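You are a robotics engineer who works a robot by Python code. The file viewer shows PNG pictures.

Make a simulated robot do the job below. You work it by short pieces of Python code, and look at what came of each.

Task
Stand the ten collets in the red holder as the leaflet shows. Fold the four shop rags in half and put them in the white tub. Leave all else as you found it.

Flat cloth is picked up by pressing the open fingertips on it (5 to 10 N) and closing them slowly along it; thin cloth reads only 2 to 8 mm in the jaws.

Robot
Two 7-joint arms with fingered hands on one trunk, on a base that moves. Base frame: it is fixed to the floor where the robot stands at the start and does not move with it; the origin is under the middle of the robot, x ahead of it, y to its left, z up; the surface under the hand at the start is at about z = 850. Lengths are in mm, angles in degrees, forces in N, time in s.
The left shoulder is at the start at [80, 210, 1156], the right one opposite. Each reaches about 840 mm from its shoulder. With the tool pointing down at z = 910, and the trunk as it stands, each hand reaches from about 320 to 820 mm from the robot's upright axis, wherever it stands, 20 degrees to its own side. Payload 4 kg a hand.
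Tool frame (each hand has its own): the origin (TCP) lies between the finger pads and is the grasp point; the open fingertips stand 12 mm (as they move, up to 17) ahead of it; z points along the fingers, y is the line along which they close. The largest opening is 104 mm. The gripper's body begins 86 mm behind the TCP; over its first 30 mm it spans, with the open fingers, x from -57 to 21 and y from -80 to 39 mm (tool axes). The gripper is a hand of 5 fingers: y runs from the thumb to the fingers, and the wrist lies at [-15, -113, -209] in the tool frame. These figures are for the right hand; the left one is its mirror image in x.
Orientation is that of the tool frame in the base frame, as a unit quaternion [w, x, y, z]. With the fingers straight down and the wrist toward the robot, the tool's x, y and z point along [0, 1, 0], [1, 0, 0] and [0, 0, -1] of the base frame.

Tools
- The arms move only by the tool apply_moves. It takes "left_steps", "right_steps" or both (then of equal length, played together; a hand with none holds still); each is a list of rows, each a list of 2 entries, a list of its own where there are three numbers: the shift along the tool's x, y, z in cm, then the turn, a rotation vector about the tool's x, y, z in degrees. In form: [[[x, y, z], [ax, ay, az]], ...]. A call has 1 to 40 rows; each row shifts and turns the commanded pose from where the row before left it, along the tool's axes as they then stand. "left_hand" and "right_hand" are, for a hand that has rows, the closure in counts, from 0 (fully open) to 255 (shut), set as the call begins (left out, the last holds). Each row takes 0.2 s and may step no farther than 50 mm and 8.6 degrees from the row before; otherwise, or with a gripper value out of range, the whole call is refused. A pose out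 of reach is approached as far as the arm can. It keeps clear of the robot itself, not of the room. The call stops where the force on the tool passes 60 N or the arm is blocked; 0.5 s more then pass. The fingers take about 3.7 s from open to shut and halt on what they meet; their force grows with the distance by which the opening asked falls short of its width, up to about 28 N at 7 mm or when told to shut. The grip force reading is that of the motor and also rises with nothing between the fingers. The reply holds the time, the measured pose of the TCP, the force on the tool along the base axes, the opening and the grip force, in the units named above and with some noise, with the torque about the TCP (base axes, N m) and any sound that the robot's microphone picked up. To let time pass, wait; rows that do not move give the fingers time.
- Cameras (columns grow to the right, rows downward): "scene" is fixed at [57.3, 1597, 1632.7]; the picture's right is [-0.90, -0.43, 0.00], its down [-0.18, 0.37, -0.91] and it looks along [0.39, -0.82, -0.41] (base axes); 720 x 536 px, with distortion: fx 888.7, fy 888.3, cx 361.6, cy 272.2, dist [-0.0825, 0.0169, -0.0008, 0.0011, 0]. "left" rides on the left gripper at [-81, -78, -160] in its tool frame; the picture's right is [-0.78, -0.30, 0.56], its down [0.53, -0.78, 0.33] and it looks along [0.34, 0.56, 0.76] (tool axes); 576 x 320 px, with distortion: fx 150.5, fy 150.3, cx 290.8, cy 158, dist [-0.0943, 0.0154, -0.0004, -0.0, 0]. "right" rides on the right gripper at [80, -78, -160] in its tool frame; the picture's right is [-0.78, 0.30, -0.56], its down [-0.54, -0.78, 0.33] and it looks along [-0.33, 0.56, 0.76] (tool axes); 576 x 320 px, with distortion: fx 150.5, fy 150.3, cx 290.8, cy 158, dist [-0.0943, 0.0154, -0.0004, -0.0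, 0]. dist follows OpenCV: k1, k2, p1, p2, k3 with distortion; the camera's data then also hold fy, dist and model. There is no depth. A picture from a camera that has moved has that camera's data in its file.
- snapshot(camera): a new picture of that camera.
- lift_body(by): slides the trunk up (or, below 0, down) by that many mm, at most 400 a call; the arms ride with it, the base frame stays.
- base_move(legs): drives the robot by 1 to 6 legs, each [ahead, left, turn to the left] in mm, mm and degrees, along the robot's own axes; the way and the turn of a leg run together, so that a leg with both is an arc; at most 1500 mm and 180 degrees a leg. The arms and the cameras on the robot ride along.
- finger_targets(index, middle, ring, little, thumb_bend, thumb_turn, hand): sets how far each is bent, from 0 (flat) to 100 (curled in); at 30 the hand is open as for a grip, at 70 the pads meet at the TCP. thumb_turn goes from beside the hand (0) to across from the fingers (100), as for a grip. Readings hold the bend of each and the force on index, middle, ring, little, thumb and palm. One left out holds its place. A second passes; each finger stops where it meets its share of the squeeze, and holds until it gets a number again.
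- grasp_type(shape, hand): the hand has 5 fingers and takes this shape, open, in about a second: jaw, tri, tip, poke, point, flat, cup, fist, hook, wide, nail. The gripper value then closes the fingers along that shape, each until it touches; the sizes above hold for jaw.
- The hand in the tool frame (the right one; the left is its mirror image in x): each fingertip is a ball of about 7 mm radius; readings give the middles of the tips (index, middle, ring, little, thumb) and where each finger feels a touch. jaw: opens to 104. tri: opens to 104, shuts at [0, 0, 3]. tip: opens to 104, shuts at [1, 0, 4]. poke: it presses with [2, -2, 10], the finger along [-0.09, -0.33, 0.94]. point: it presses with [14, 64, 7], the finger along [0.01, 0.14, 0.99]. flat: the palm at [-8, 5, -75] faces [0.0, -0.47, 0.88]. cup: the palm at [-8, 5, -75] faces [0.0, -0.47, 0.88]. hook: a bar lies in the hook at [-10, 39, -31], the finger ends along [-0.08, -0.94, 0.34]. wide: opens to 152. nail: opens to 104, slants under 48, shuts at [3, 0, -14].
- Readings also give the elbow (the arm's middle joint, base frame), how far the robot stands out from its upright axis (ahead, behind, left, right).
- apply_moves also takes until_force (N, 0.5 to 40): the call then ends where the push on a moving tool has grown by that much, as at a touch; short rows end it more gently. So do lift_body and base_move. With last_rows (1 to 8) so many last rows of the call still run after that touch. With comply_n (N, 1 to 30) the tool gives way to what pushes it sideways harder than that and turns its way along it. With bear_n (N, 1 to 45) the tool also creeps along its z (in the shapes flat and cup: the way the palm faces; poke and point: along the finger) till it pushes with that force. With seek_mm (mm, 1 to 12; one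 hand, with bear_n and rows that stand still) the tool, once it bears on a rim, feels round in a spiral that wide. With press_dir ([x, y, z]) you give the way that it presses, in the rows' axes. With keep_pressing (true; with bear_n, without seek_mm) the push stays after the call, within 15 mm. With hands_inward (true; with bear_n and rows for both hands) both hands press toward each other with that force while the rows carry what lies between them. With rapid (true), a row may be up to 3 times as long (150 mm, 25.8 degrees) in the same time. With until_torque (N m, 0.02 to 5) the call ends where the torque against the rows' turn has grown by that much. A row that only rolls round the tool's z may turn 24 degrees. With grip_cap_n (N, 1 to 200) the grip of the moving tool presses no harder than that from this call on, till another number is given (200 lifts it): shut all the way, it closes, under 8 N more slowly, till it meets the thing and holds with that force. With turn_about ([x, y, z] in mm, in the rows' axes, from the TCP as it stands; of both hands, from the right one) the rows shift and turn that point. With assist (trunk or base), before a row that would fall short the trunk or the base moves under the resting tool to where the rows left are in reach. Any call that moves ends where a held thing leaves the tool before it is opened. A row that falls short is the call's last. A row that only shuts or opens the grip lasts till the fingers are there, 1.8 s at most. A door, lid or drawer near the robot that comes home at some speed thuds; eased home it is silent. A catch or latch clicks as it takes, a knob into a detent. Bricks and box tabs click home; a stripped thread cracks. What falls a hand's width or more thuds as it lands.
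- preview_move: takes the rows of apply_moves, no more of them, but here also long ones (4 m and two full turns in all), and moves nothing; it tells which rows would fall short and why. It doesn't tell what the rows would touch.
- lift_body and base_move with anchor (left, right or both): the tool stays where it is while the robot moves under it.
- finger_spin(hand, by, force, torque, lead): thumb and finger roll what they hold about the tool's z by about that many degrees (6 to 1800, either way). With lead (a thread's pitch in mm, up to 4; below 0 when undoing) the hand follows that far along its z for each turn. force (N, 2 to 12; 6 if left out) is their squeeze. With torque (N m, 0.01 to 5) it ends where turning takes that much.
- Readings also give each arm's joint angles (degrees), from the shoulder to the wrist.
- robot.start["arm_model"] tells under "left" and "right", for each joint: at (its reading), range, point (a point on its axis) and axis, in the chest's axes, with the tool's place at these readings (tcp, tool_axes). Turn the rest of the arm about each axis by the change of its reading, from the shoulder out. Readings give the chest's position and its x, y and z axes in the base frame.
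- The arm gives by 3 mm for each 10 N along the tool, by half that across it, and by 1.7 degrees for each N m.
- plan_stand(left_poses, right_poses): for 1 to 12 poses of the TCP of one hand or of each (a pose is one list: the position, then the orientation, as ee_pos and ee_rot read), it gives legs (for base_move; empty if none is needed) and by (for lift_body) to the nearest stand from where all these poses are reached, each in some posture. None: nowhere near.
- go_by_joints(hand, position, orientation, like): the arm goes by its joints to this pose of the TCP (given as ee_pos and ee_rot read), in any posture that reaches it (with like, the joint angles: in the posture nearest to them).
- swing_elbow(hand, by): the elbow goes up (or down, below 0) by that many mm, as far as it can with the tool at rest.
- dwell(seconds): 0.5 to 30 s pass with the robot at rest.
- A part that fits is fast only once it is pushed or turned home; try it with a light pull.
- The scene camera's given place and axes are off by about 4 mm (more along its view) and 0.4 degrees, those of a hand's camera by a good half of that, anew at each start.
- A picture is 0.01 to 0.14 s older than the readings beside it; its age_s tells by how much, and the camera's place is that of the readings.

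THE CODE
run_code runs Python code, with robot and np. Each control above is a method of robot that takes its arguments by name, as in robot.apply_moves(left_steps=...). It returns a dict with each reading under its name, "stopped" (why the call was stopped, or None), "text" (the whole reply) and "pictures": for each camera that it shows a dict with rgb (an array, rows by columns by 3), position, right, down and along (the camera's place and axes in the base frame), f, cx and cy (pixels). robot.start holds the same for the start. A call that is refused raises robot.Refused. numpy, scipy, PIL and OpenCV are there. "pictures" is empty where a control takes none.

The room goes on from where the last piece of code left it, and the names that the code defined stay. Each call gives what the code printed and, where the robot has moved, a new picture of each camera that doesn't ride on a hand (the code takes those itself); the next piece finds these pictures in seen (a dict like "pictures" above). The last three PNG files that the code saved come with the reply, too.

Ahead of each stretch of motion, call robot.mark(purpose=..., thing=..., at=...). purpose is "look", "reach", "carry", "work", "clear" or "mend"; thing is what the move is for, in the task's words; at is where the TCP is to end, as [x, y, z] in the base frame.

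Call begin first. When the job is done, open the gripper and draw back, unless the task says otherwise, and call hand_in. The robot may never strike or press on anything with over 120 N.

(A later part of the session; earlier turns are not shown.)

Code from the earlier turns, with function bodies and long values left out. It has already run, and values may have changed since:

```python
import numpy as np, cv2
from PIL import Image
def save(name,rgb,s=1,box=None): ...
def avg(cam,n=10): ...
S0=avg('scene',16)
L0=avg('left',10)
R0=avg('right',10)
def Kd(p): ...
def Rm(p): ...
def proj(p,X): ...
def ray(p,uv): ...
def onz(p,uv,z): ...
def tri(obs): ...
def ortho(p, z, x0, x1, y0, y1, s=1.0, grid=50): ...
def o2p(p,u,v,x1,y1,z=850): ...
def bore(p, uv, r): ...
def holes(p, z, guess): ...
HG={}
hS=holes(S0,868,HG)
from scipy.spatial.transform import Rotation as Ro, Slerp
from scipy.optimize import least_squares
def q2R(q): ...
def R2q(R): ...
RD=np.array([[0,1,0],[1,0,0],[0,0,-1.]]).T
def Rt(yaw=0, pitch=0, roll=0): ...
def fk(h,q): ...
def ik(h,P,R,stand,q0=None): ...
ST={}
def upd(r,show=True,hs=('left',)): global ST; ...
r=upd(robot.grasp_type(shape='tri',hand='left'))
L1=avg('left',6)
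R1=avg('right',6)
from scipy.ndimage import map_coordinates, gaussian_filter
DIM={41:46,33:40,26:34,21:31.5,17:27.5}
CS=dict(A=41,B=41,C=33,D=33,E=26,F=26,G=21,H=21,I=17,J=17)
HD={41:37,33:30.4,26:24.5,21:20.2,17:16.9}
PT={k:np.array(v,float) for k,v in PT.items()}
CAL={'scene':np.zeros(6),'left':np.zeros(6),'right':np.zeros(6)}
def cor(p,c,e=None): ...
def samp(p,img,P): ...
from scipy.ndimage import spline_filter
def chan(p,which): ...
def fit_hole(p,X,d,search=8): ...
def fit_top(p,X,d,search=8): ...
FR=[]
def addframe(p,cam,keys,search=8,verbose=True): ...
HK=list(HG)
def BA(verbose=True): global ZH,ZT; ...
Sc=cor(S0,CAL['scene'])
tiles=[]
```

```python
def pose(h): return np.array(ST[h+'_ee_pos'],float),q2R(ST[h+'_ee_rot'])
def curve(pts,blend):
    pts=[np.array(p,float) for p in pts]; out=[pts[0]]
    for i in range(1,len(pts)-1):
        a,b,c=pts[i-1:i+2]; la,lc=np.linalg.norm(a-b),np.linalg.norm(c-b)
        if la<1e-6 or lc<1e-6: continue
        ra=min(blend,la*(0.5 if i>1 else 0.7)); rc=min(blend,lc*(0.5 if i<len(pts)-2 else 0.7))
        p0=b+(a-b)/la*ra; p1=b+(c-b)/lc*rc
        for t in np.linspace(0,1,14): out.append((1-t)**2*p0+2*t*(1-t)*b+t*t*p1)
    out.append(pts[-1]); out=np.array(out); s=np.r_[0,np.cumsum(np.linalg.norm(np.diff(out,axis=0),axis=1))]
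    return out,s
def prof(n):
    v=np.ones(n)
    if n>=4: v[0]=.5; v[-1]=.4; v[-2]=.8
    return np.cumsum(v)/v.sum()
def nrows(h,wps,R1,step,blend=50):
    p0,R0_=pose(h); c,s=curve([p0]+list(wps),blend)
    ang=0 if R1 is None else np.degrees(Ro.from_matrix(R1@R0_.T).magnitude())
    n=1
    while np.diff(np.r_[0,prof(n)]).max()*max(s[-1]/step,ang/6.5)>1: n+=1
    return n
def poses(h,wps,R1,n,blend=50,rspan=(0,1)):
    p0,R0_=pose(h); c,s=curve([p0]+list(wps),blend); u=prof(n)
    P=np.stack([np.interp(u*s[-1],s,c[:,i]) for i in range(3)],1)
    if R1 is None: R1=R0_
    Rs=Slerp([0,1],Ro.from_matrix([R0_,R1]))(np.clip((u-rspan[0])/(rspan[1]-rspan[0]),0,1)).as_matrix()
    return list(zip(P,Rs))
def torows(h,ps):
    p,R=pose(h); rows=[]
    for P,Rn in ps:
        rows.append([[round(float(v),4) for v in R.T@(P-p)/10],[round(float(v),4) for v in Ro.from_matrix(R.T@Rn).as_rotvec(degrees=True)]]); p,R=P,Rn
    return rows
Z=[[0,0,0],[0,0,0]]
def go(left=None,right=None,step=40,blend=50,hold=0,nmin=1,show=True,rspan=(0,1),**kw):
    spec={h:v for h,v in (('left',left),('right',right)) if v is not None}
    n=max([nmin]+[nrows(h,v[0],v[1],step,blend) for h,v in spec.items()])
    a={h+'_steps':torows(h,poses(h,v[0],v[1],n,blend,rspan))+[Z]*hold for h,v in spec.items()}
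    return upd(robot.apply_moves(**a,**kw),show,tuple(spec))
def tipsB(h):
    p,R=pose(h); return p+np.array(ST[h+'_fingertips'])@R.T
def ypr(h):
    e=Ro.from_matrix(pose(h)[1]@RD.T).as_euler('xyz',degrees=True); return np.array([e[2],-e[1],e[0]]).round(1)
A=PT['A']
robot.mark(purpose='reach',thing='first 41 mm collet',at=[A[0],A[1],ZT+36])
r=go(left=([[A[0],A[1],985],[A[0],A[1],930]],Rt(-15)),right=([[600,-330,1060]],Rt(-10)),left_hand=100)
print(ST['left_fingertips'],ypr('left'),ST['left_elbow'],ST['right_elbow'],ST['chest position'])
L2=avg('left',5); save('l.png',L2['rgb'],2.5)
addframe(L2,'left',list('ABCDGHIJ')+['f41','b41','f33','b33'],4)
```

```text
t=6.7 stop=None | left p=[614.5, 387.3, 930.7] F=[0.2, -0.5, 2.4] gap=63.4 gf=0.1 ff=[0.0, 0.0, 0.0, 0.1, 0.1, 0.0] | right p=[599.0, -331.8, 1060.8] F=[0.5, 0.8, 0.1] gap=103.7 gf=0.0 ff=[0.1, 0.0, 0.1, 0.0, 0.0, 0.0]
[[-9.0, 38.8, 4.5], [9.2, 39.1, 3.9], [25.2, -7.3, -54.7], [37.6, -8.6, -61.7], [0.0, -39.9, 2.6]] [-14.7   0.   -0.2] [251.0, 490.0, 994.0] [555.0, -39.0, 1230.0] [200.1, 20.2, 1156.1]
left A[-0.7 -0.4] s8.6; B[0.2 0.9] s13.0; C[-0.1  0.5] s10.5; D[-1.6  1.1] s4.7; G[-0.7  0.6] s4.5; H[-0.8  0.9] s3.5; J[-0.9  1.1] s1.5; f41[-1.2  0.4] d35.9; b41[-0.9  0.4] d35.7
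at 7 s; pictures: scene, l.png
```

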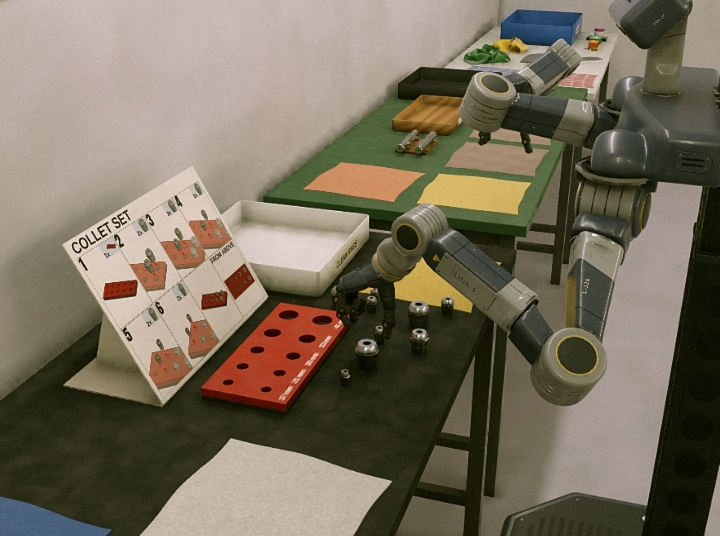

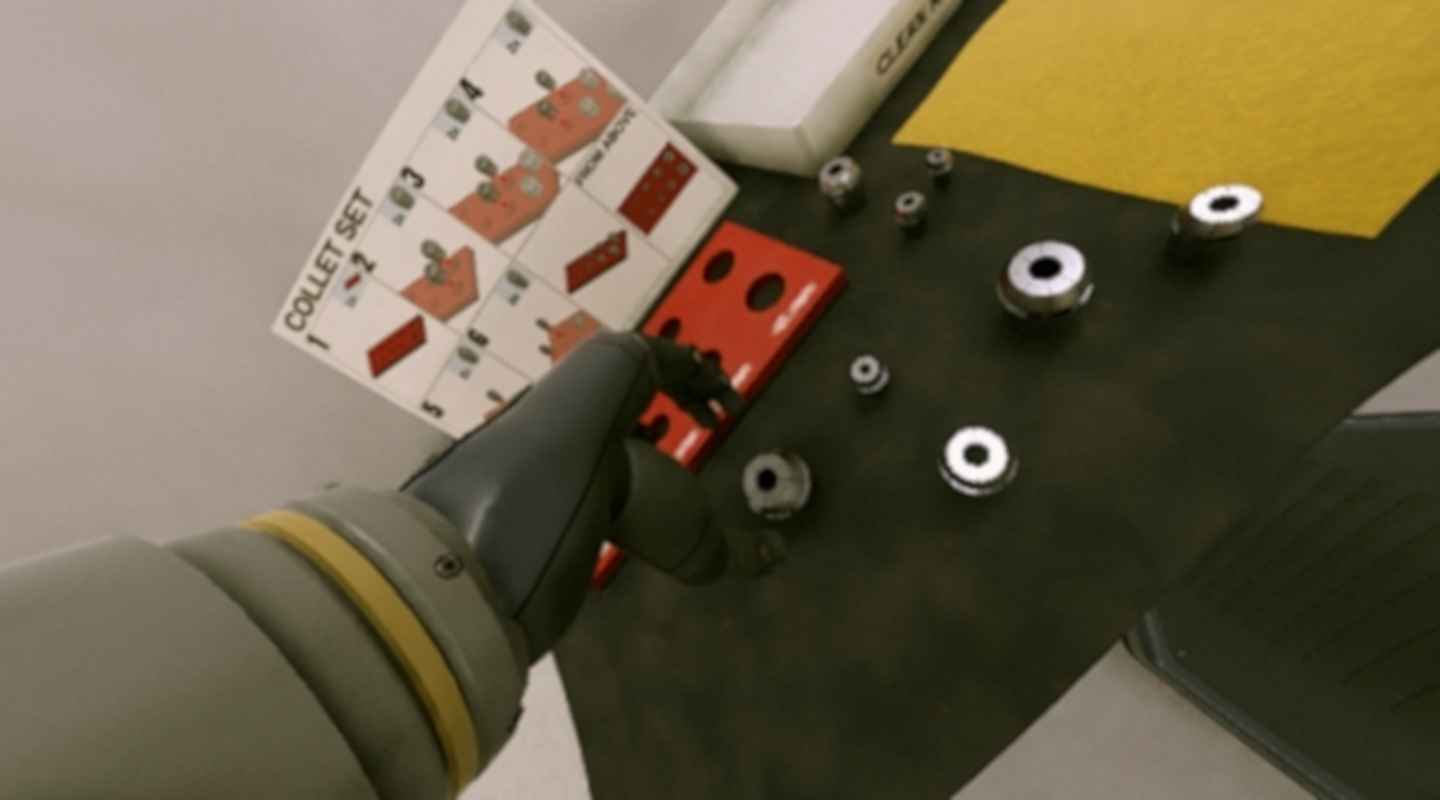

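```python
BA(False); print(PT['A'],ZT,ZH)
GH={41:29.5,33:26,26:22.5,21:20.5,17:18.5}
A=PT['A']; R=Rt(-15)
tgt=np.array([A[0],A[1],ZT+GH[41]+3.5])
go(left=([tgt],R),step=20)
r=upd(robot.apply_moves(left_steps=[Z],left_hand=255,grip_cap_n=15))
print(ST['left_fingertips'])
L3=avg('left',4); save('l.png',L3['rgb'],5,(200,100,420,280))
print(fit_top(cor(L3,CAL['left']),PT['A'],41,4))
```

```text
[615.51952269 388.65670756 897.21157055] 851.2115705458478 873.4163058282186
t=7.8 stop=None | left p=[615.2, 388.9, 883.9] F=[-1.3, 1.7, 1.9] gap=63.4 gf=0.0 ff=[0.0, 0.0, 0.1, 0.0, 0.0, 0.0]
t=9.9 stop=None | left p=[615.5, 388.9, 884.1] F=[0.4, 1.2, 2.1] gap=30.6 gf=10.6 ff=[5.6, 5.1, 0.1, 0.0, 9.4, 0.0]
[[-8.3, 20.3, 3.8], [9.5, 23.2, 4.5], [24.9, -8.1, -61.2], [36.3, -7.7, -66.7], [-0.5, -24.3, 3.6]]
(array([612.68952269, 389.24670756, 897.21157055]), np.float64(4.4011515840026885))
at 10 s; pictures: scene, l.png
```

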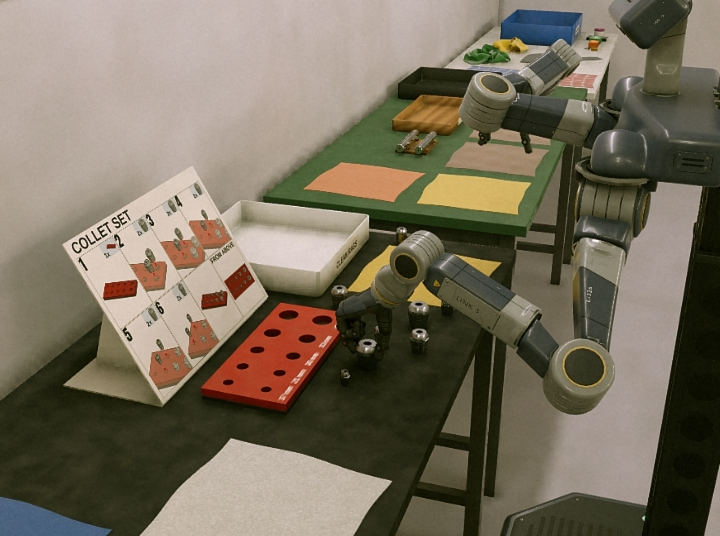

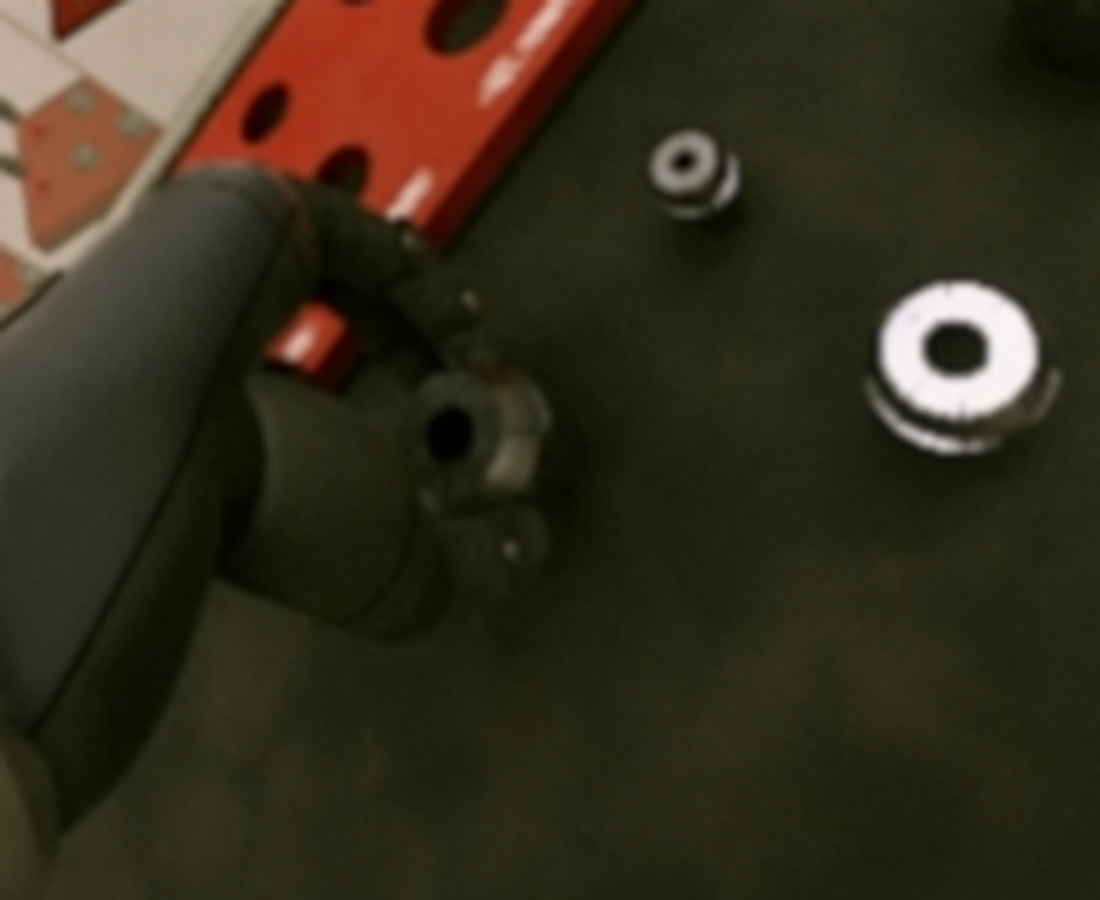

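```python
def gam(a,g=.55): return (255*(a/255.)**g).astype(np.uint8)
def zoom(p,cam,X,half,s,pts=(),g=.55):
    q=cor(p,CAL[cam]); c=proj(q,X)[0]; x0,y0=int(c[0]-half),int(c[1]-half)
    im=np.array(Image.fromarray(gam(p['rgb'],g)).crop((x0,y0,x0+2*half,y0+2*half)).resize((2*half*s,2*half*s),Image.BICUBIC))
    for P in pts:
        u=(proj(q,P)[0]-[x0,y0]+.5)*s; cv2.drawMarker(im,(int(u[0]),int(u[1])),(0,255,255),cv2.MARKER_CROSS,8,1)
    return im
S1=avg('scene',6); T=tipsB('left')
pts=[T[0],T[1],T[4],PT['A']]
save('a.png',np.hstack([zoom(S0,'scene',pose('left')[0],35,10,pts),zoom(S1,'scene',pose('left')[0],35,10,pts)]))
save('b.png',zoom(L3,'left',pose('left')[0],45,10,pts,.45))
print(fit_top(cor(S1,CAL['scene']),PT['A'],41,6), PT['A'])
print(ST['text'])
```

```text
(array([613.35952269, 388.57670756, 897.21157055]), np.float64(9.81646720003605)) [615.51952269 388.65670756 897.21157055]
t: 9.9
left_ee_pos: [615.5, 388.9, 884.1]
left_ee_rot: [-0.003, 0.794, 0.607, -0.001]
left_force: [0.4, 1.2, 2.1]
left_mean force: [-0.48, 1.5, 2.01]
left_moment: [-0.11, 0.02, 0.01]
left_finger_gap: 30.6
left_finger_force: 10.6
left_shape: tri
left_bend: [59.0, 58.0, 99.0, 100.0, 57.0, 100.0]
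left_finger forces: [5.6, 5.1, 0.1, 0.0, 9.4, 0.0]
left_fingertips: [[-8.3, 20.3, 3.8], [9.5, 23.2, 4.5], [24.9, -8.1, -61.2], [36.3, -7.7, -66.7], [-0.5, -24.3, 3.6]]
left_touch: [[-7.6, 17.2, 3.7], [7.5, 17.5, 3.8], -, -, [0.2, -20.1, 2.1]]
left_joint angles: [82.9, 53.3, -74.6, 106.6, 62.3, -75.7, -9.3]
left_elbow: [237.0, 474.0, 973.0]
right_ee_pos: [599.3, -331.3, 1060.6]
right_ee_rot: [0.002, 0.766, 0.643, 0.0]
right_force: [0.3, 0.9, -0.3]
right_mean force: [0.24, 0.92, -0.25]
right_moment: [-0.01, 0.0, 0.01]
right_finger_gap: 103.7
right_finger_force: 0.0
right_shape: jaw
right_bend: [30.0, 30.0, 30.0, 30.0, 30.0, 97.0]
right_finger forces: [0.0, 0.0, 0.0, 0.0, 0.1, 0.0]
right_fingertips: [[6.6, 57.8, 2.5], [-11.0, 59.1, 4.3], [-27.6, 58.0, 0.2], [-42.6, 57.1, -18.6], [0.0, -58.9, 2.2]]
right_joint angles: [-19.2, 105.6, 68.5, 121.4, -77.0, -97.8, -85.1]
right_elbow: [555.0, -38.0, 1230.0]
left joints allow a turn about the tool's z of: [170.0, -80.0]
trunk travel left (down, up): [-531.0, 309.0]
robot x, y, heading: [201.4, 20.3, 6.3]
stands out: [520.0, 270.0, 520.0, 460.0]
chest position: [200.4, 20.3, 1156.1]
chest axes: [[0.9937, 0.112, -0.0023], [-0.112, 0.9937, -0.0007], [0.0023, 0.0009, 1.0]]
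at 10 s; pictures: a.png, b.png
```

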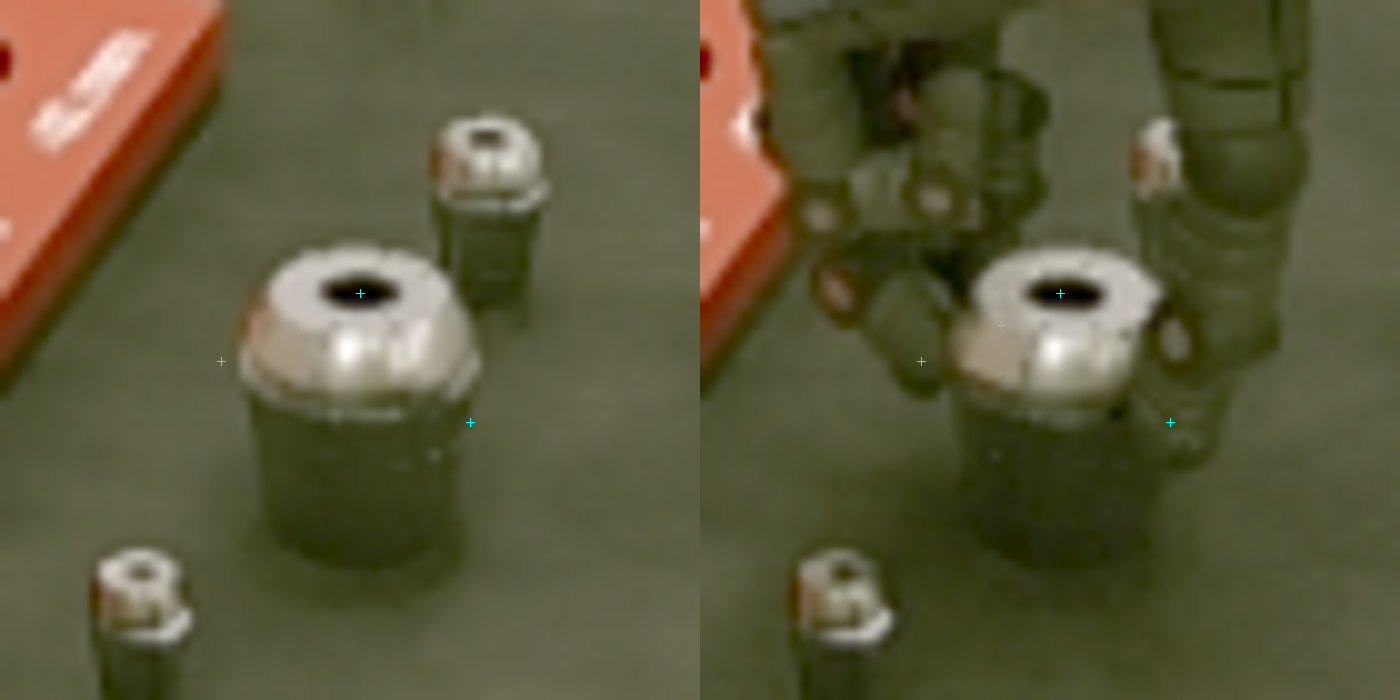

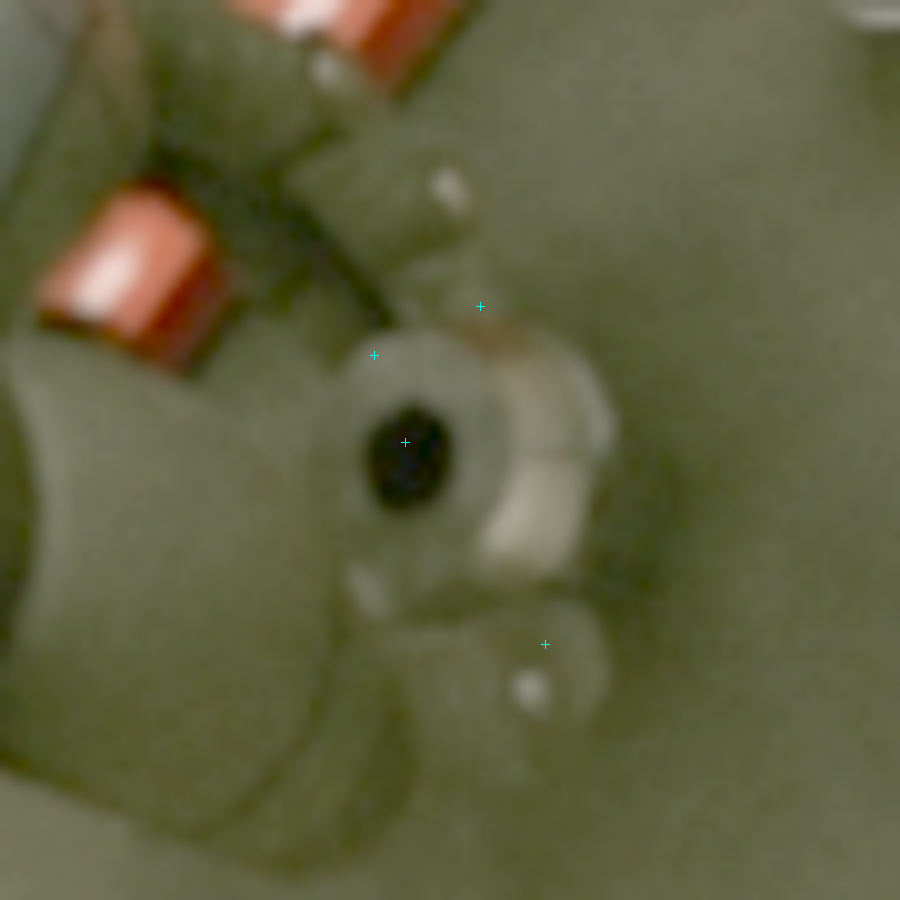

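```python
def heldtop(k,guess,Lp,Sp):
    qL=cor(Lp,CAL['left']); qS=cor(Sp,CAL['scene'])
    a=fit_top(qL,guess,CS[k],4); b=fit_top(qS,guess,CS[k],5)
    X,res=tri([(qL,proj(qL,a[0])[0]),(qS,proj(qS,b[0])[0])])
    return a,b,X,res
p,R=pose('left'); off=R.T@(np.array([613.,388.9,PT['A'][2]])-p); zg=p[2]
Hh=PT['f41']; R1_=Rt(-20); o=R1_@off
zpre=zg+(ZH-ZT)+8
robot.mark(purpose='carry',thing='first 41 mm collet',at=[Hh[0],Hh[1],zg+7])
go(left=([[p[0],p[1],945],[Hh[0]-o[0],Hh[1]-o[1],945],[Hh[0]-o[0],Hh[1]-o[1],zpre]],R1_),step=32,blend=30)
L4=avg('left',4); S4=avg('scene',4); p,R=pose('left')
print(ST['left_touch'],ypr('left'))
print('expected',p+R@off); print(heldtop('A',p+R@off,L4,S4))
addframe(L4,'left',list('BDEHJ')+['b41'],3)
save('a.png',np.hstack([zoom(S4,'scene',p,35,10,[p+R@off,Hh]),zoom(L4,'left',p,35,10,[p+R@off,Hh],.45)]))
```

```text
t=12.2 stop=None | left p=[748.6, 304.6, 915.2] F=[-1.0, 0.7, 1.3] gap=29.5 gf=15.3 ff=[7.7, 6.7, 0.0, 0.0, 14.0, 0.1]
[[-7.2, 16.6, 3.9], [7.2, 17.5, 4.3], None, None, [-0.6, -20.7, 2.1]] [-20.    0.1   0.1]
expected [746.02259386 304.84385805 928.29430384]
((array([747.02259386, 305.09385805, 928.29430384]), np.float64(4.479358498187068)), (array([747.18259386, 305.09385805, 928.29430384]), np.float64(8.436200677330538)), array([747.11201484, 305.1201584 , 928.27565032]), [array([-0., -0.]), array([0., 0.])])
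left D[0.1 0.3] s8.4; H[0.4 0.5] s8.2; J[0.4 0.8] s5.2
at 12 s; pictures: scene, a.png
```

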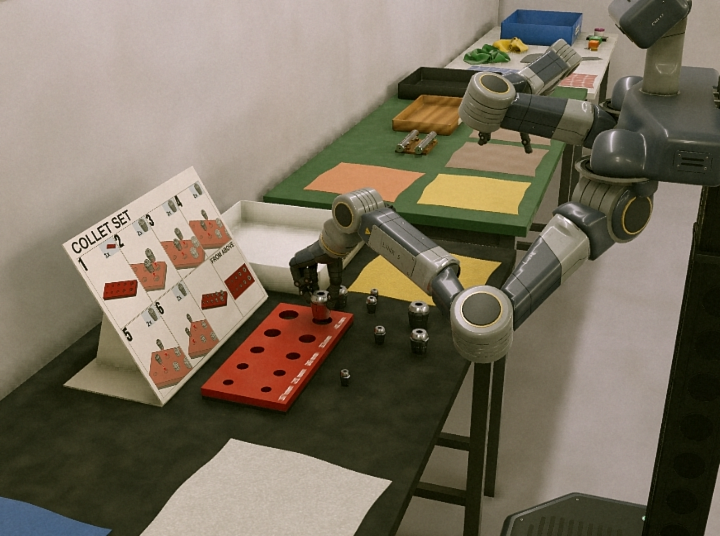

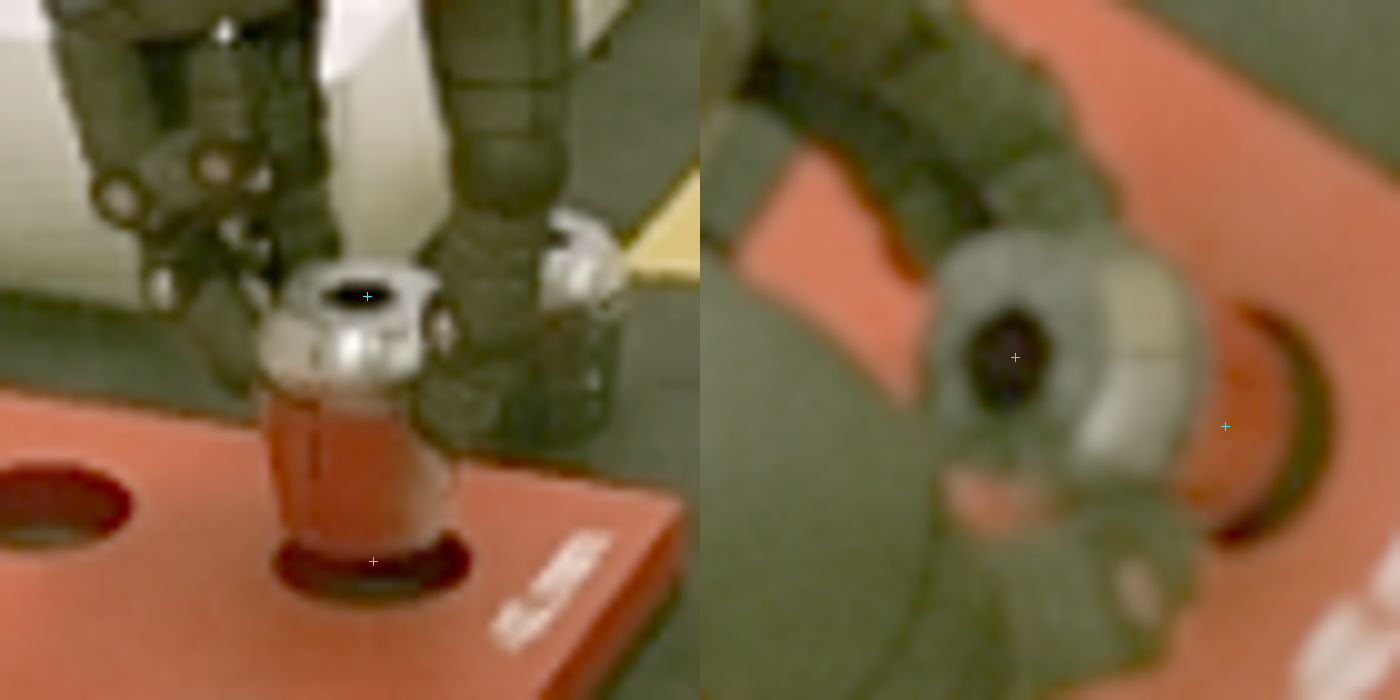

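```python
p,R=pose('left'); d=PT['f41'][:2]-np.array([747.1,305.1]); print(d)
go(left=([[p[0]+d[0],p[1]+d[1],p[2]-6],[p[0]+d[0],p[1]+d[1],888]],None),step=5,blend=2,until_force=5)
print(ST['text'][:300])
S5=avg('scene',3); p,R=pose('left')
save('a.png',zoom(S5,'scene',p,35,10,[p+R@off]))
```

```text
[-0.99356165 -0.36004305]
t=13.8 stop=None | left p=[747.8, 304.0, 891.6] F=[0.4, 0.6, 5.1] gap=29.5 gf=15.4 ff=[8.1, 7.6, 0.0, 0.1, 14.4, 0.0]
t: 13.8
left_ee_pos: [747.8, 304.0, 891.6]
left_ee_rot: [0.002, 0.819, 0.574, 0.005]
left_force: [0.4, 0.6, 5.1]
left_moment: [0.03, 0.04, 0.15]
left_finger_gap: 29.5
left_finger_force: 15.4
left_shape: tri
left_bend: [59.0, 58.0, 100.0, 100.0, 57.0, 100.0]
left_finger forces: [8.1, 7.6, 0.0, 0.1, 1
at 14 s; pictures: scene, a.png
```

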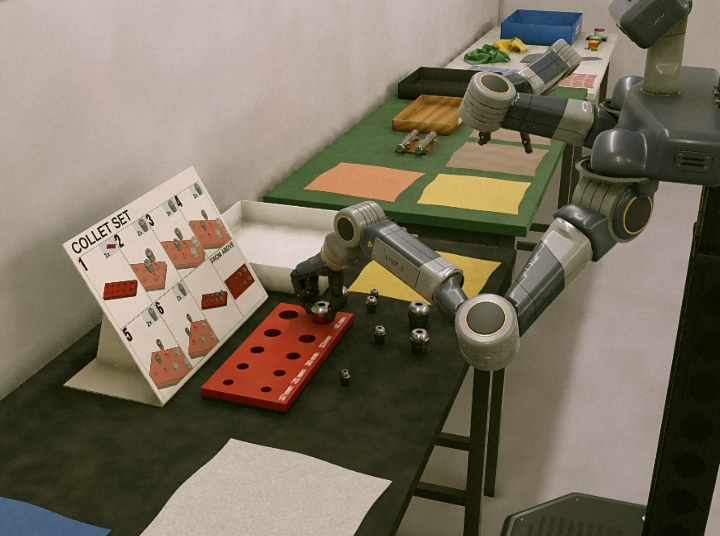

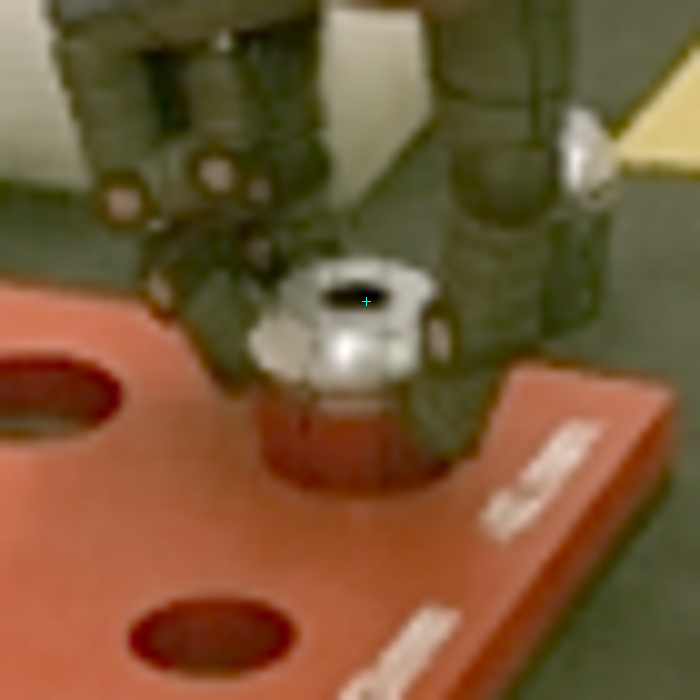

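```python
def cnt(gap): return int(round((102.2-gap)/0.388))
def name(k): return '%d mm collet'%CS[k]
G={}
def release_reach(k,yaw,relgap,prev,ztrav=938,via=()):
    X=PT[k]; p,R=pose('left'); zh=X[2]+20
    robot.mark(purpose='clear',thing=name(prev),at=[p[0],p[1],ztrav])
    upd(robot.apply_moves(left_steps=[Z],left_hand=cnt(relgap)),False)
    p,R=pose('left')
    robot.mark(purpose='reach',thing=name(k),at=[X[0],X[1],ZT+GH[CS[k]]+3.5])
    go(left=([[p[0],p[1],ztrav]]+list(via)+[[X[0],X[1],ztrav],[X[0],X[1],zh]],Rt(yaw)),step=38,blend=22,left_hand=cnt(CS[k]+17),rspan=(0.1,1))
    Lp=avg('left',4); f=fit_top(cor(Lp,CAL['left']),X,CS[k],4); print(k,'seen off',(f[0]-X).round(1),round(f[1],1))
    G['L']=Lp; return f
def grip(k,yaw,X=None,cap=15):
    X=PT[k] if X is None else X
    go(left=([[X[0],X[1],ZT+GH[CS[k]]+3.5]],Rt(yaw)),step=18,show=False)
    upd(robot.apply_moves(left_steps=[Z],left_hand=255,grip_cap_n=cap))
    p,R=pose('left'); print(ST['left_touch'])
    G.update(k=k,zg=p[2],off=np.array([0,-1.2,p[2]-PT[k][2]]))
    ff=ST['left_finger forces']; return ff[4]>3 and ff[0]+ff[1]>3
def carry(hole,yaw,zc,via=()):
    k=G['k']; p,R=pose('left'); Hh=PT[hole]; Rn=Rt(yaw); o=Rn@G['off']; zpre=G['zg']+(ZH-ZT)+7
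    robot.mark(purpose='carry',thing=name(k),at=[Hh[0],Hh[1],G['zg']+7.5])
    go(left=([[p[0],p[1],zc]]+list(via)+[[Hh[0]-o[0],Hh[1]-o[1],zc],[Hh[0]-o[0],Hh[1]-o[1],zpre]],Rn),step=34,blend=22,rspan=(0.1,1))
    Lp=avg('left',4); Sp=avg('scene',4); p,R=pose('left'); e=p+R@G['off']
    a,b,X,res=heldtop(k,e,Lp,Sp)
    print('L',(a[0]-Hh)[:2].round(1),round(a[1],1),'S',(b[0]-Hh)[:2].round(1),round(b[1],1),'tri',(X-Hh)[:2].round(1),'dz',round(X[2]-e[2],1),res,ST['left_touch'])
    G.update(hole=hole,top=X,a=a,b=b,Lp=Lp,Sp=Sp)
    save('a.png',np.hstack([zoom(Sp,'scene',p,30,10,[X,Hh]),zoom(Lp,'left',p,30,10,[X,Hh],.45)]))
def insert(d=None,zend=None):
    p,R=pose('left')
    if d is None: d=PT[G['hole']][:2]-G['top'][:2]
    if zend is None: zend=max(G['zg']+6.5,ZH+11.5)
    go(left=([[p[0]+d[0],p[1]+d[1],p[2]-5],[p[0]+d[0],p[1]+d[1],zend]],None),step=5,blend=2,until_force=5)
    print('sunk',round((ZH-ZT)-(pose('left')[0][2]-G['zg']),1))
f=release_reach('B',-20,58,'A')
if np.linalg.norm(f[0]-PT['B'])<2.5 and grip('B',-20):
    # past the seated front collet on its right, above its top
    carry('b41',-20,958)
```

```text
t=18.2 stop=None | left p=[589.4, 211.9, 913.7] F=[0.1, 0.7, 1.9] gap=58.0 gf=0.0 ff=[0.0, 0.0, 0.1, 0.1, 0.0, 0.1]
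B seen off [-0.4 -0.7  0. ] 7.9
t=20.7 stop=None | left p=[591.0, 211.3, 884.0] F=[0.5, 0.0, 4.4] gap=32.8 gf=10.8 ff=[5.4, 5.5, 0.0, 0.1, 10.1, 0.0]
[[-8.1, 17.8, 3.0], [6.0, 17.9, 4.3], None, None, [0.8, -20.8, 2.3]]
t=23.7 stop=None | left p=[815.3, 312.3, 912.5] F=[-1.0, 0.8, 0.7] gap=31.3 gf=15.1 ff=[7.4, 7.7, 0.0, 0.1, 14.4, 0.0]
L [-0.1 -1.8] 4.4 S [ 0.4 -1. ] 7.8 tri [ 0.5 -1.6] dz -0.5 [array([-0.2, -0.1]), array([0.1, 0.1])] [[-8.9, 18.4, 4.3], [6.0, 17.6, 2.7], None, None, [0.5, -21.2, 2.6]]
at 24 s; pictures: scene, a.png
```

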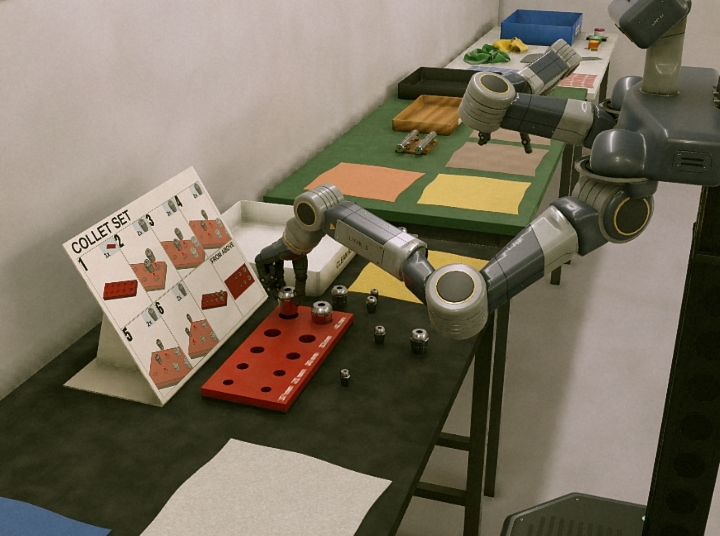

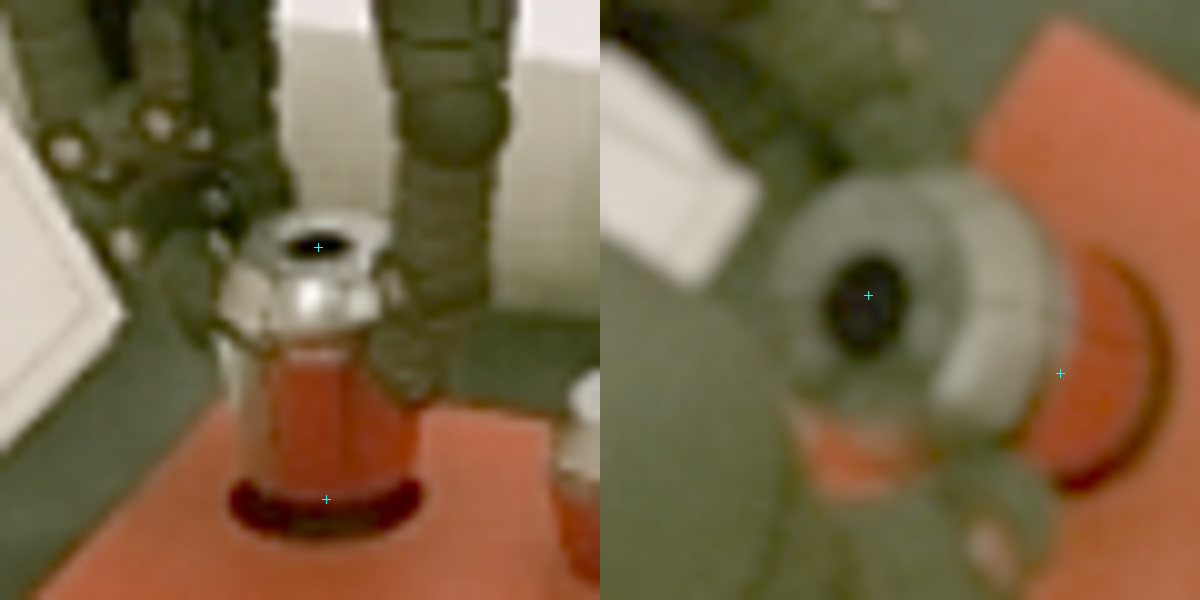

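```python
insert()
if pose('left')[0][2]-G['zg']<11:
    f=release_reach('C',-15,54,'B',ztrav=940)
    if np.linalg.norm(f[0]-PT['C'])<2.5 and grip('C',-15):
        carry('f33',-20,935)
```

```text
t=25.2 stop=None | left p=[814.7, 313.6, 892.0] F=[-0.2, -0.2, 2.8] gap=31.3 gf=14.7 ff=[7.6, 7.7, 0.0, 0.1, 14.8, 0.1]
sunk 14.2
t=29.2 stop=None | left p=[552.9, 302.8, 911.6] F=[-0.1, 1.4, 3.7] gap=49.0 gf=0.2 ff=[0.0, 0.0, 0.0, 0.0, 0.0, 0.1]
C seen off [-0.7 -0.6  0. ] 6.9
t=32.0 stop=None | left p=[553.2, 301.8, 880.1] F=[0.5, 0.0, 4.6] gap=23.0 gf=10.1 ff=[5.6, 5.5, 0.0, 0.0, 10.5, 0.1]
[[-8.5, 13.9, 4.0], [6.7, 12.9, 3.5], None, None, [0.3, -16.3, 1.5]]
t=34.7 stop=None | left p=[737.6, 380.7, 909.0] F=[-2.2, 0.8, 0.7] gap=21.6 gf=14.9 ff=[7.5, 6.1, 0.0, 0.0, 13.6, 0.0]
L [-1.9  0.3] 4.5 S [-1.2  0.2] 6.8 tri [-1.5  0.4] dz -0.0 [array([-0.2, -0.1]), array([0.1, 0.1])] [[-7.0, 14.4, 3.8], [7.2, 12.3, 2.7], None, None, [-0.5, -15.6, 2.2]]
at 35 s; pictures: scene, a.png
```

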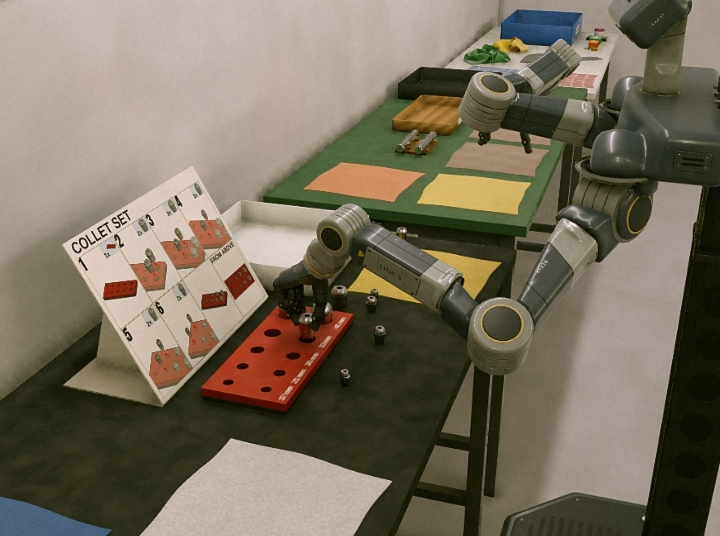

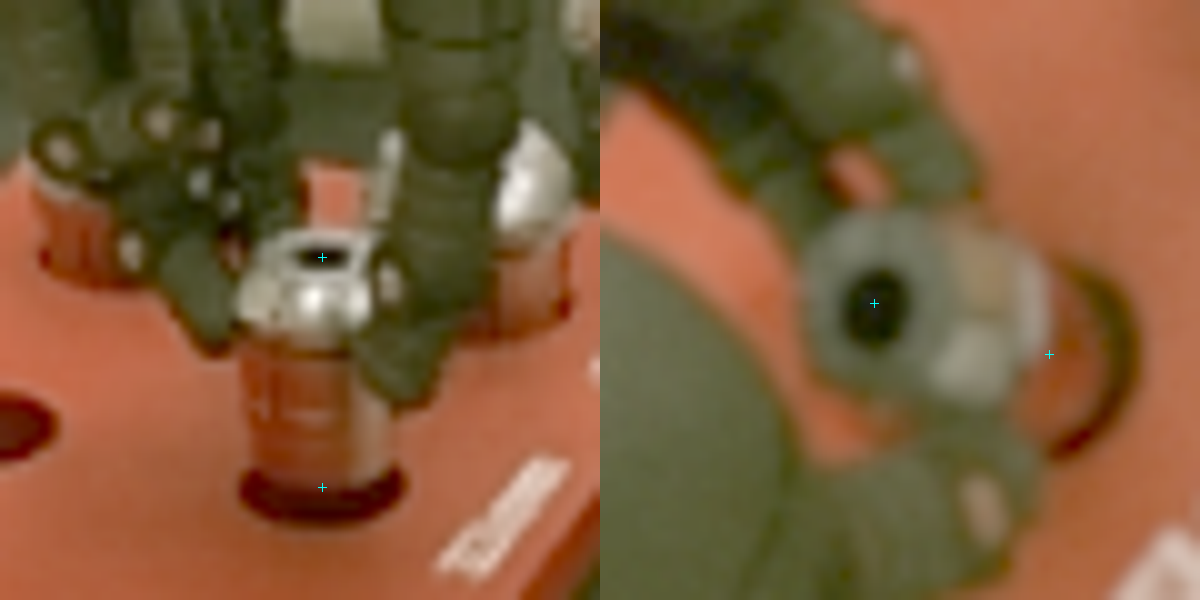

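```python
insert()
if pose('left')[0][2]-G['zg']<11:
    f=release_reach('D',-60,46,'C',ztrav=940)
    if np.linalg.norm(f[0]-PT['D'])<2.5 and grip('D',-60):
        carry('b33',-22,952)
```

```text
t=36.3 stop=None | left p=[739.7, 380.3, 888.1] F=[-1.3, 2.2, 4.1] gap=21.2 gf=15.6 ff=[7.2, 6.4, 0.0, 0.0, 13.8, 0.1]
sunk 14.2
t=39.9 stop=None | left p=[762.3, 199.1, 911.7] F=[-1.3, 0.5, 3.3] gap=47.9 gf=0.0 ff=[0.0, 0.0, 0.0, 0.0, 0.0, 0.0]
D seen off [ 1.  -0.1  0. ] 7.0
t=42.4 stop=None | left p=[763.1, 199.8, 879.8] F=[-0.5, 0.8, 5.5] gap=22.3 gf=15.6 ff=[7.4, 6.7, 0.0, 0.0, 13.7, 0.1]
[[-7.7, 13.3, 3.9], [7.0, 14.6, 3.1], None, None, [1.2, -16.3, 1.6]]
t=44.9 stop=None | left p=[805.1, 388.7, 909.6] F=[-1.5, 1.1, 1.5] gap=22.3 gf=14.3 ff=[7.3, 6.2, 0.1, 0.0, 13.4, 0.0]
L [-1.5 -0.2] 5.1 S [-0.  0.] 5.1 tri [-0.6  0.1] dz -0.3 [array([-0.4, -0.3]), array([0.3, 0.2])] [[-9.7, 12.9, 4.4], [6.5, 14.4, 2.5], None, None, [-0.2, -16.7, 1.4]]
at 45 s; pictures: scene, a.png
```

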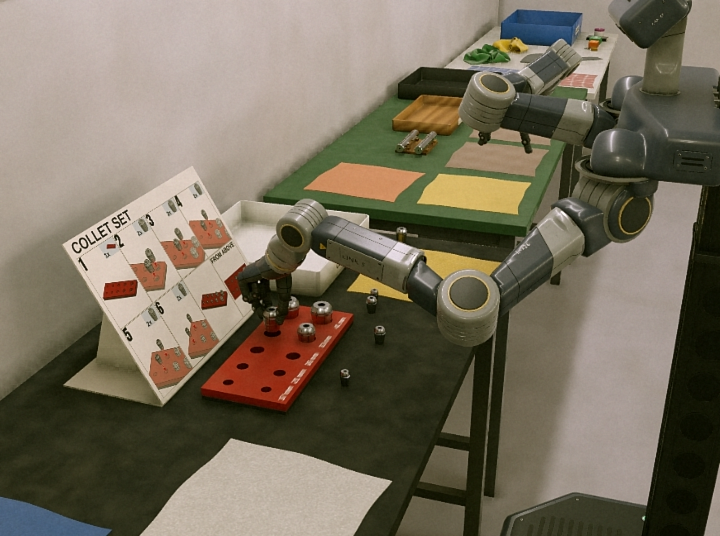

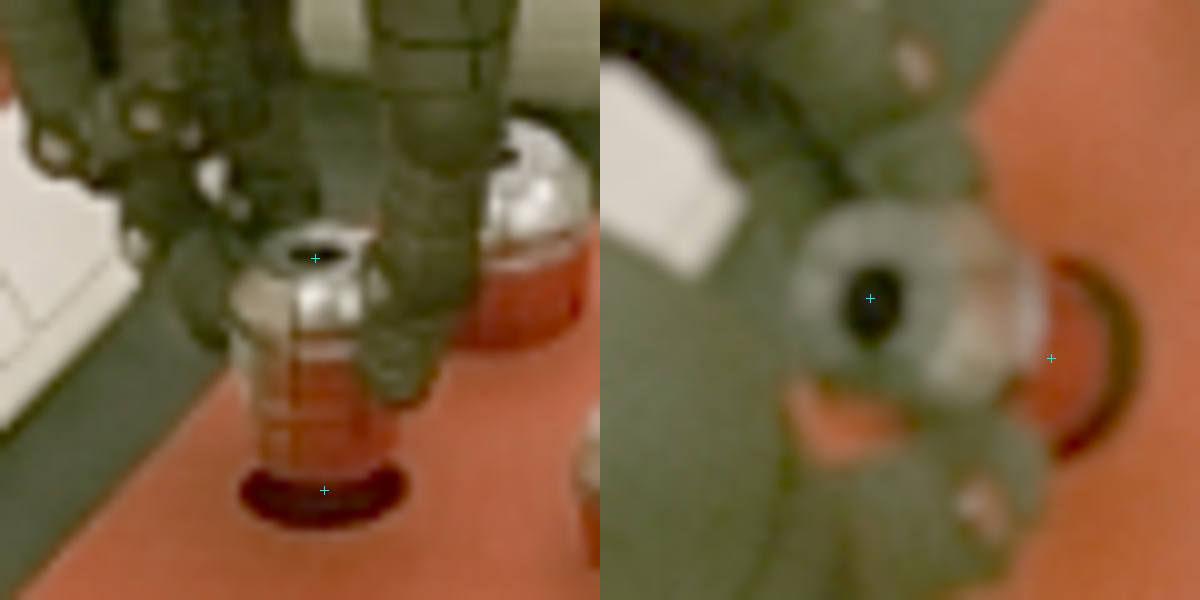

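```python
insert()
if pose('left')[0][2]-G['zg']<11:
    f=release_reach('E',-25,44,'D',ztrav=940)
    if np.linalg.norm(f[0]-PT['E'])<2.5 and grip('E',-25,cap=12):
        carry('f26',-20,935,via=[[660,400,935]])
```

```text
t=46.4 stop=None | left p=[806.2, 388.0, 887.8] F=[-0.1, 1.0, 4.4] gap=22.7 gf=15.3 ff=[8.7, 7.1, 0.1, 0.0, 13.5, 0.0]
sunk 14.2
t=51.6 stop=None | left p=[557.6, 143.0, 904.9] F=[-1.6, -1.4, 3.2] gap=41.0 gf=0.0 ff=[0.0, 0.0, 0.0, 0.0, 0.0, 0.0]
E seen off [-0.8 -0.2  0. ] 5.0
t=54.2 stop=None | left p=[557.8, 142.9, 877.2] F=[0.4, 0.4, 1.4] gap=17.3 gf=10.0 ff=[4.0, 3.7, 0.0, 0.0, 7.8, 0.0]
[[-7.1, 9.0, 2.7], [6.3, 8.4, 3.7], None, None, [0.2, -13.9, 2.1]]
t=58.2 stop=None | left p=[730.3, 445.0, 906.5] F=[-0.3, 0.8, 2.4] gap=16.6 gf=13.0 ff=[6.2, 5.3, 0.0, 0.1, 10.8, 0.0]
L [-1.8  1.8] 3.9 S [-0.4 -1.1] 6.6 tri [-2.2  1.4] dz 1.4 [array([-0.3, -0.2]), array([0.2, 0.1])] [[-7.9, 8.1, 4.2], [7.4, 8.9, 4.2], None, None, [0.6, -13.9, 1.5]]
at 58 s; pictures: scene, a.png
```

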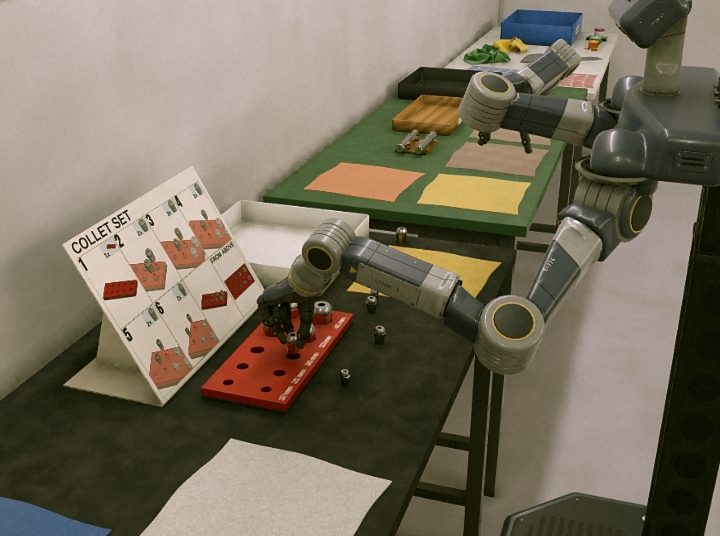

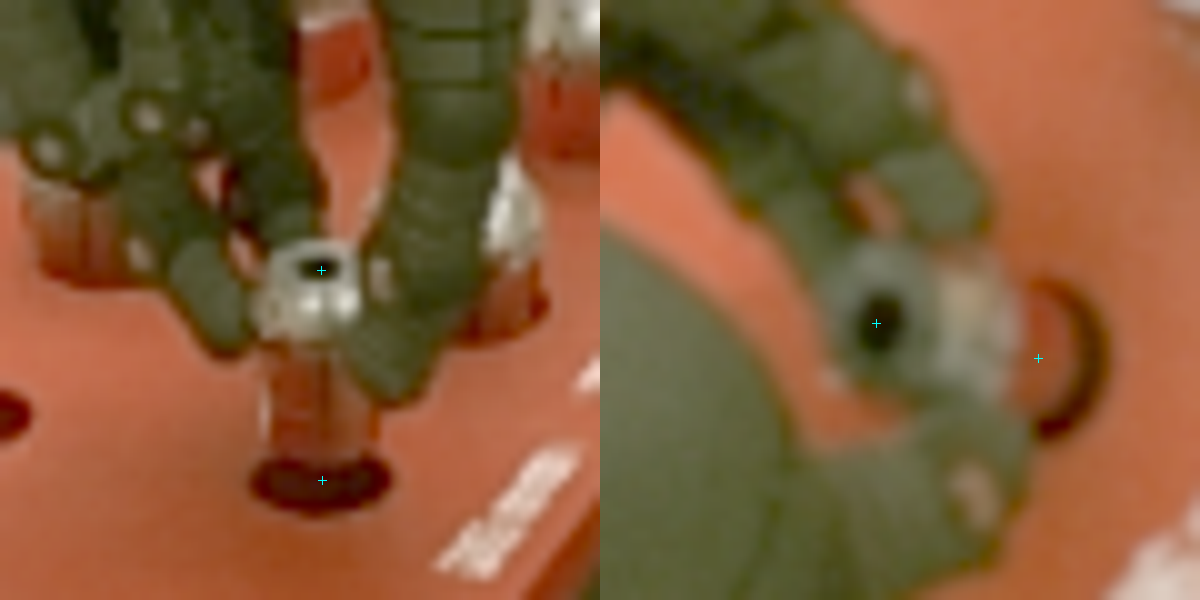

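```python
insert(d=np.array([1.0,-0.5]))
X=PT['F']; p,R=pose('left')
w=[[p[0],p[1],940],[X[0],X[1],940],[X[0],X[1],877]]
rows=torows('left',poses('left',w,Rt(-45),nrows('left',w,Rt(-45),38,22),22))
print(robot.preview_move(left_steps=rows)['text'])
```

```text
t=59.9 stop=None | left p=[731.5, 444.4, 884.7] F=[-0.9, 0.9, 2.5] gap=16.6 gf=12.0 ff=[5.9, 5.3, 0.0, 0.0, 10.7, 0.1]
sunk 14.7
every row is in reach
left fingertips at the last pose, as now bent (base frame): [[781.0, -170.0, 871.0], [794.0, -158.0, 871.0], [793.0, -134.0, 940.0], [800.0, -125.0, 946.0], [765.0, -141.0, 872.0]]
at 60 s; pictures: scene
```

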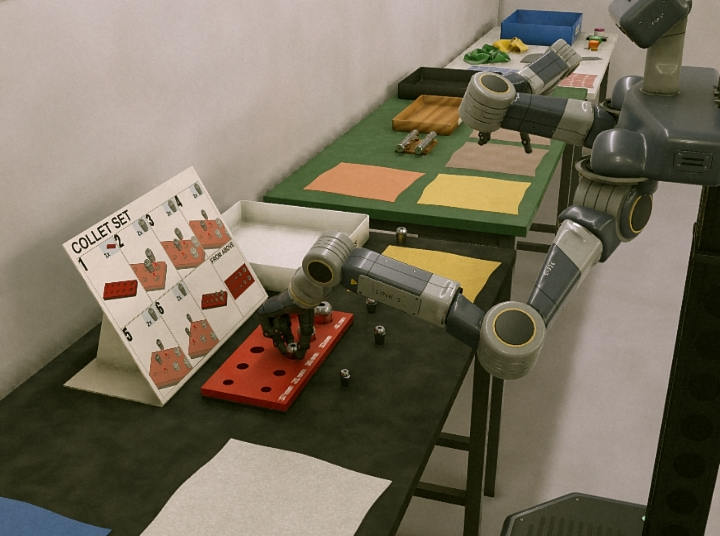

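```python
f=release_reach('F',-45,38,'E',ztrav=940)
Sp=avg('scene',4); X=PT['F']
f=fit_top(cor(G['L'],CAL['left']),X,26,8); print(f,X)
qL=cor(G['L'],CAL['left']); qS=cor(S0,CAL['scene']); qR=cor(R0,CAL['right'])
print(tri([(qL,proj(qL,f[0])[0]),(qS,FR[0]['ob']['F']),(qR,FR[2]['ob']['F'])]))
save('a.png',np.hstack([zoom(Sp,'scene',X,30,10,[X]),zoom(G['L'],'left',X,30,10,[X,f[0]],.45)]))
print(ST['left_elbow'],ST['right_elbow'],ST['right_force'])
```

```text
t=66.7 stop=None | left p=[778.1, -154.7, 903.6] F=[-1.0, -0.1, 0.9] gap=41.0 gf=0.1 ff=[0.0, 0.0, 0.1, 0.0, 0.0, 0.1]
F seen off [ 1.  -2.4  0. ] 5.3
(array([ 780.86842673, -157.29460892,  885.21157055]), np.float64(5.309548439684464)) [ 779.86842673 -154.87460892  885.21157055]
(array([ 780.86494994, -156.22915287,  884.66958334]), [array([-0.1,  0.8]), array([-0.2,  0.2]), array([0.4, 0.2])])
[541.0, 185.0, 1084.0] [555.0, -38.0, 1231.0] [0.3, -0.2, 0.4]
at 67 s; pictures: scene, a.png
```

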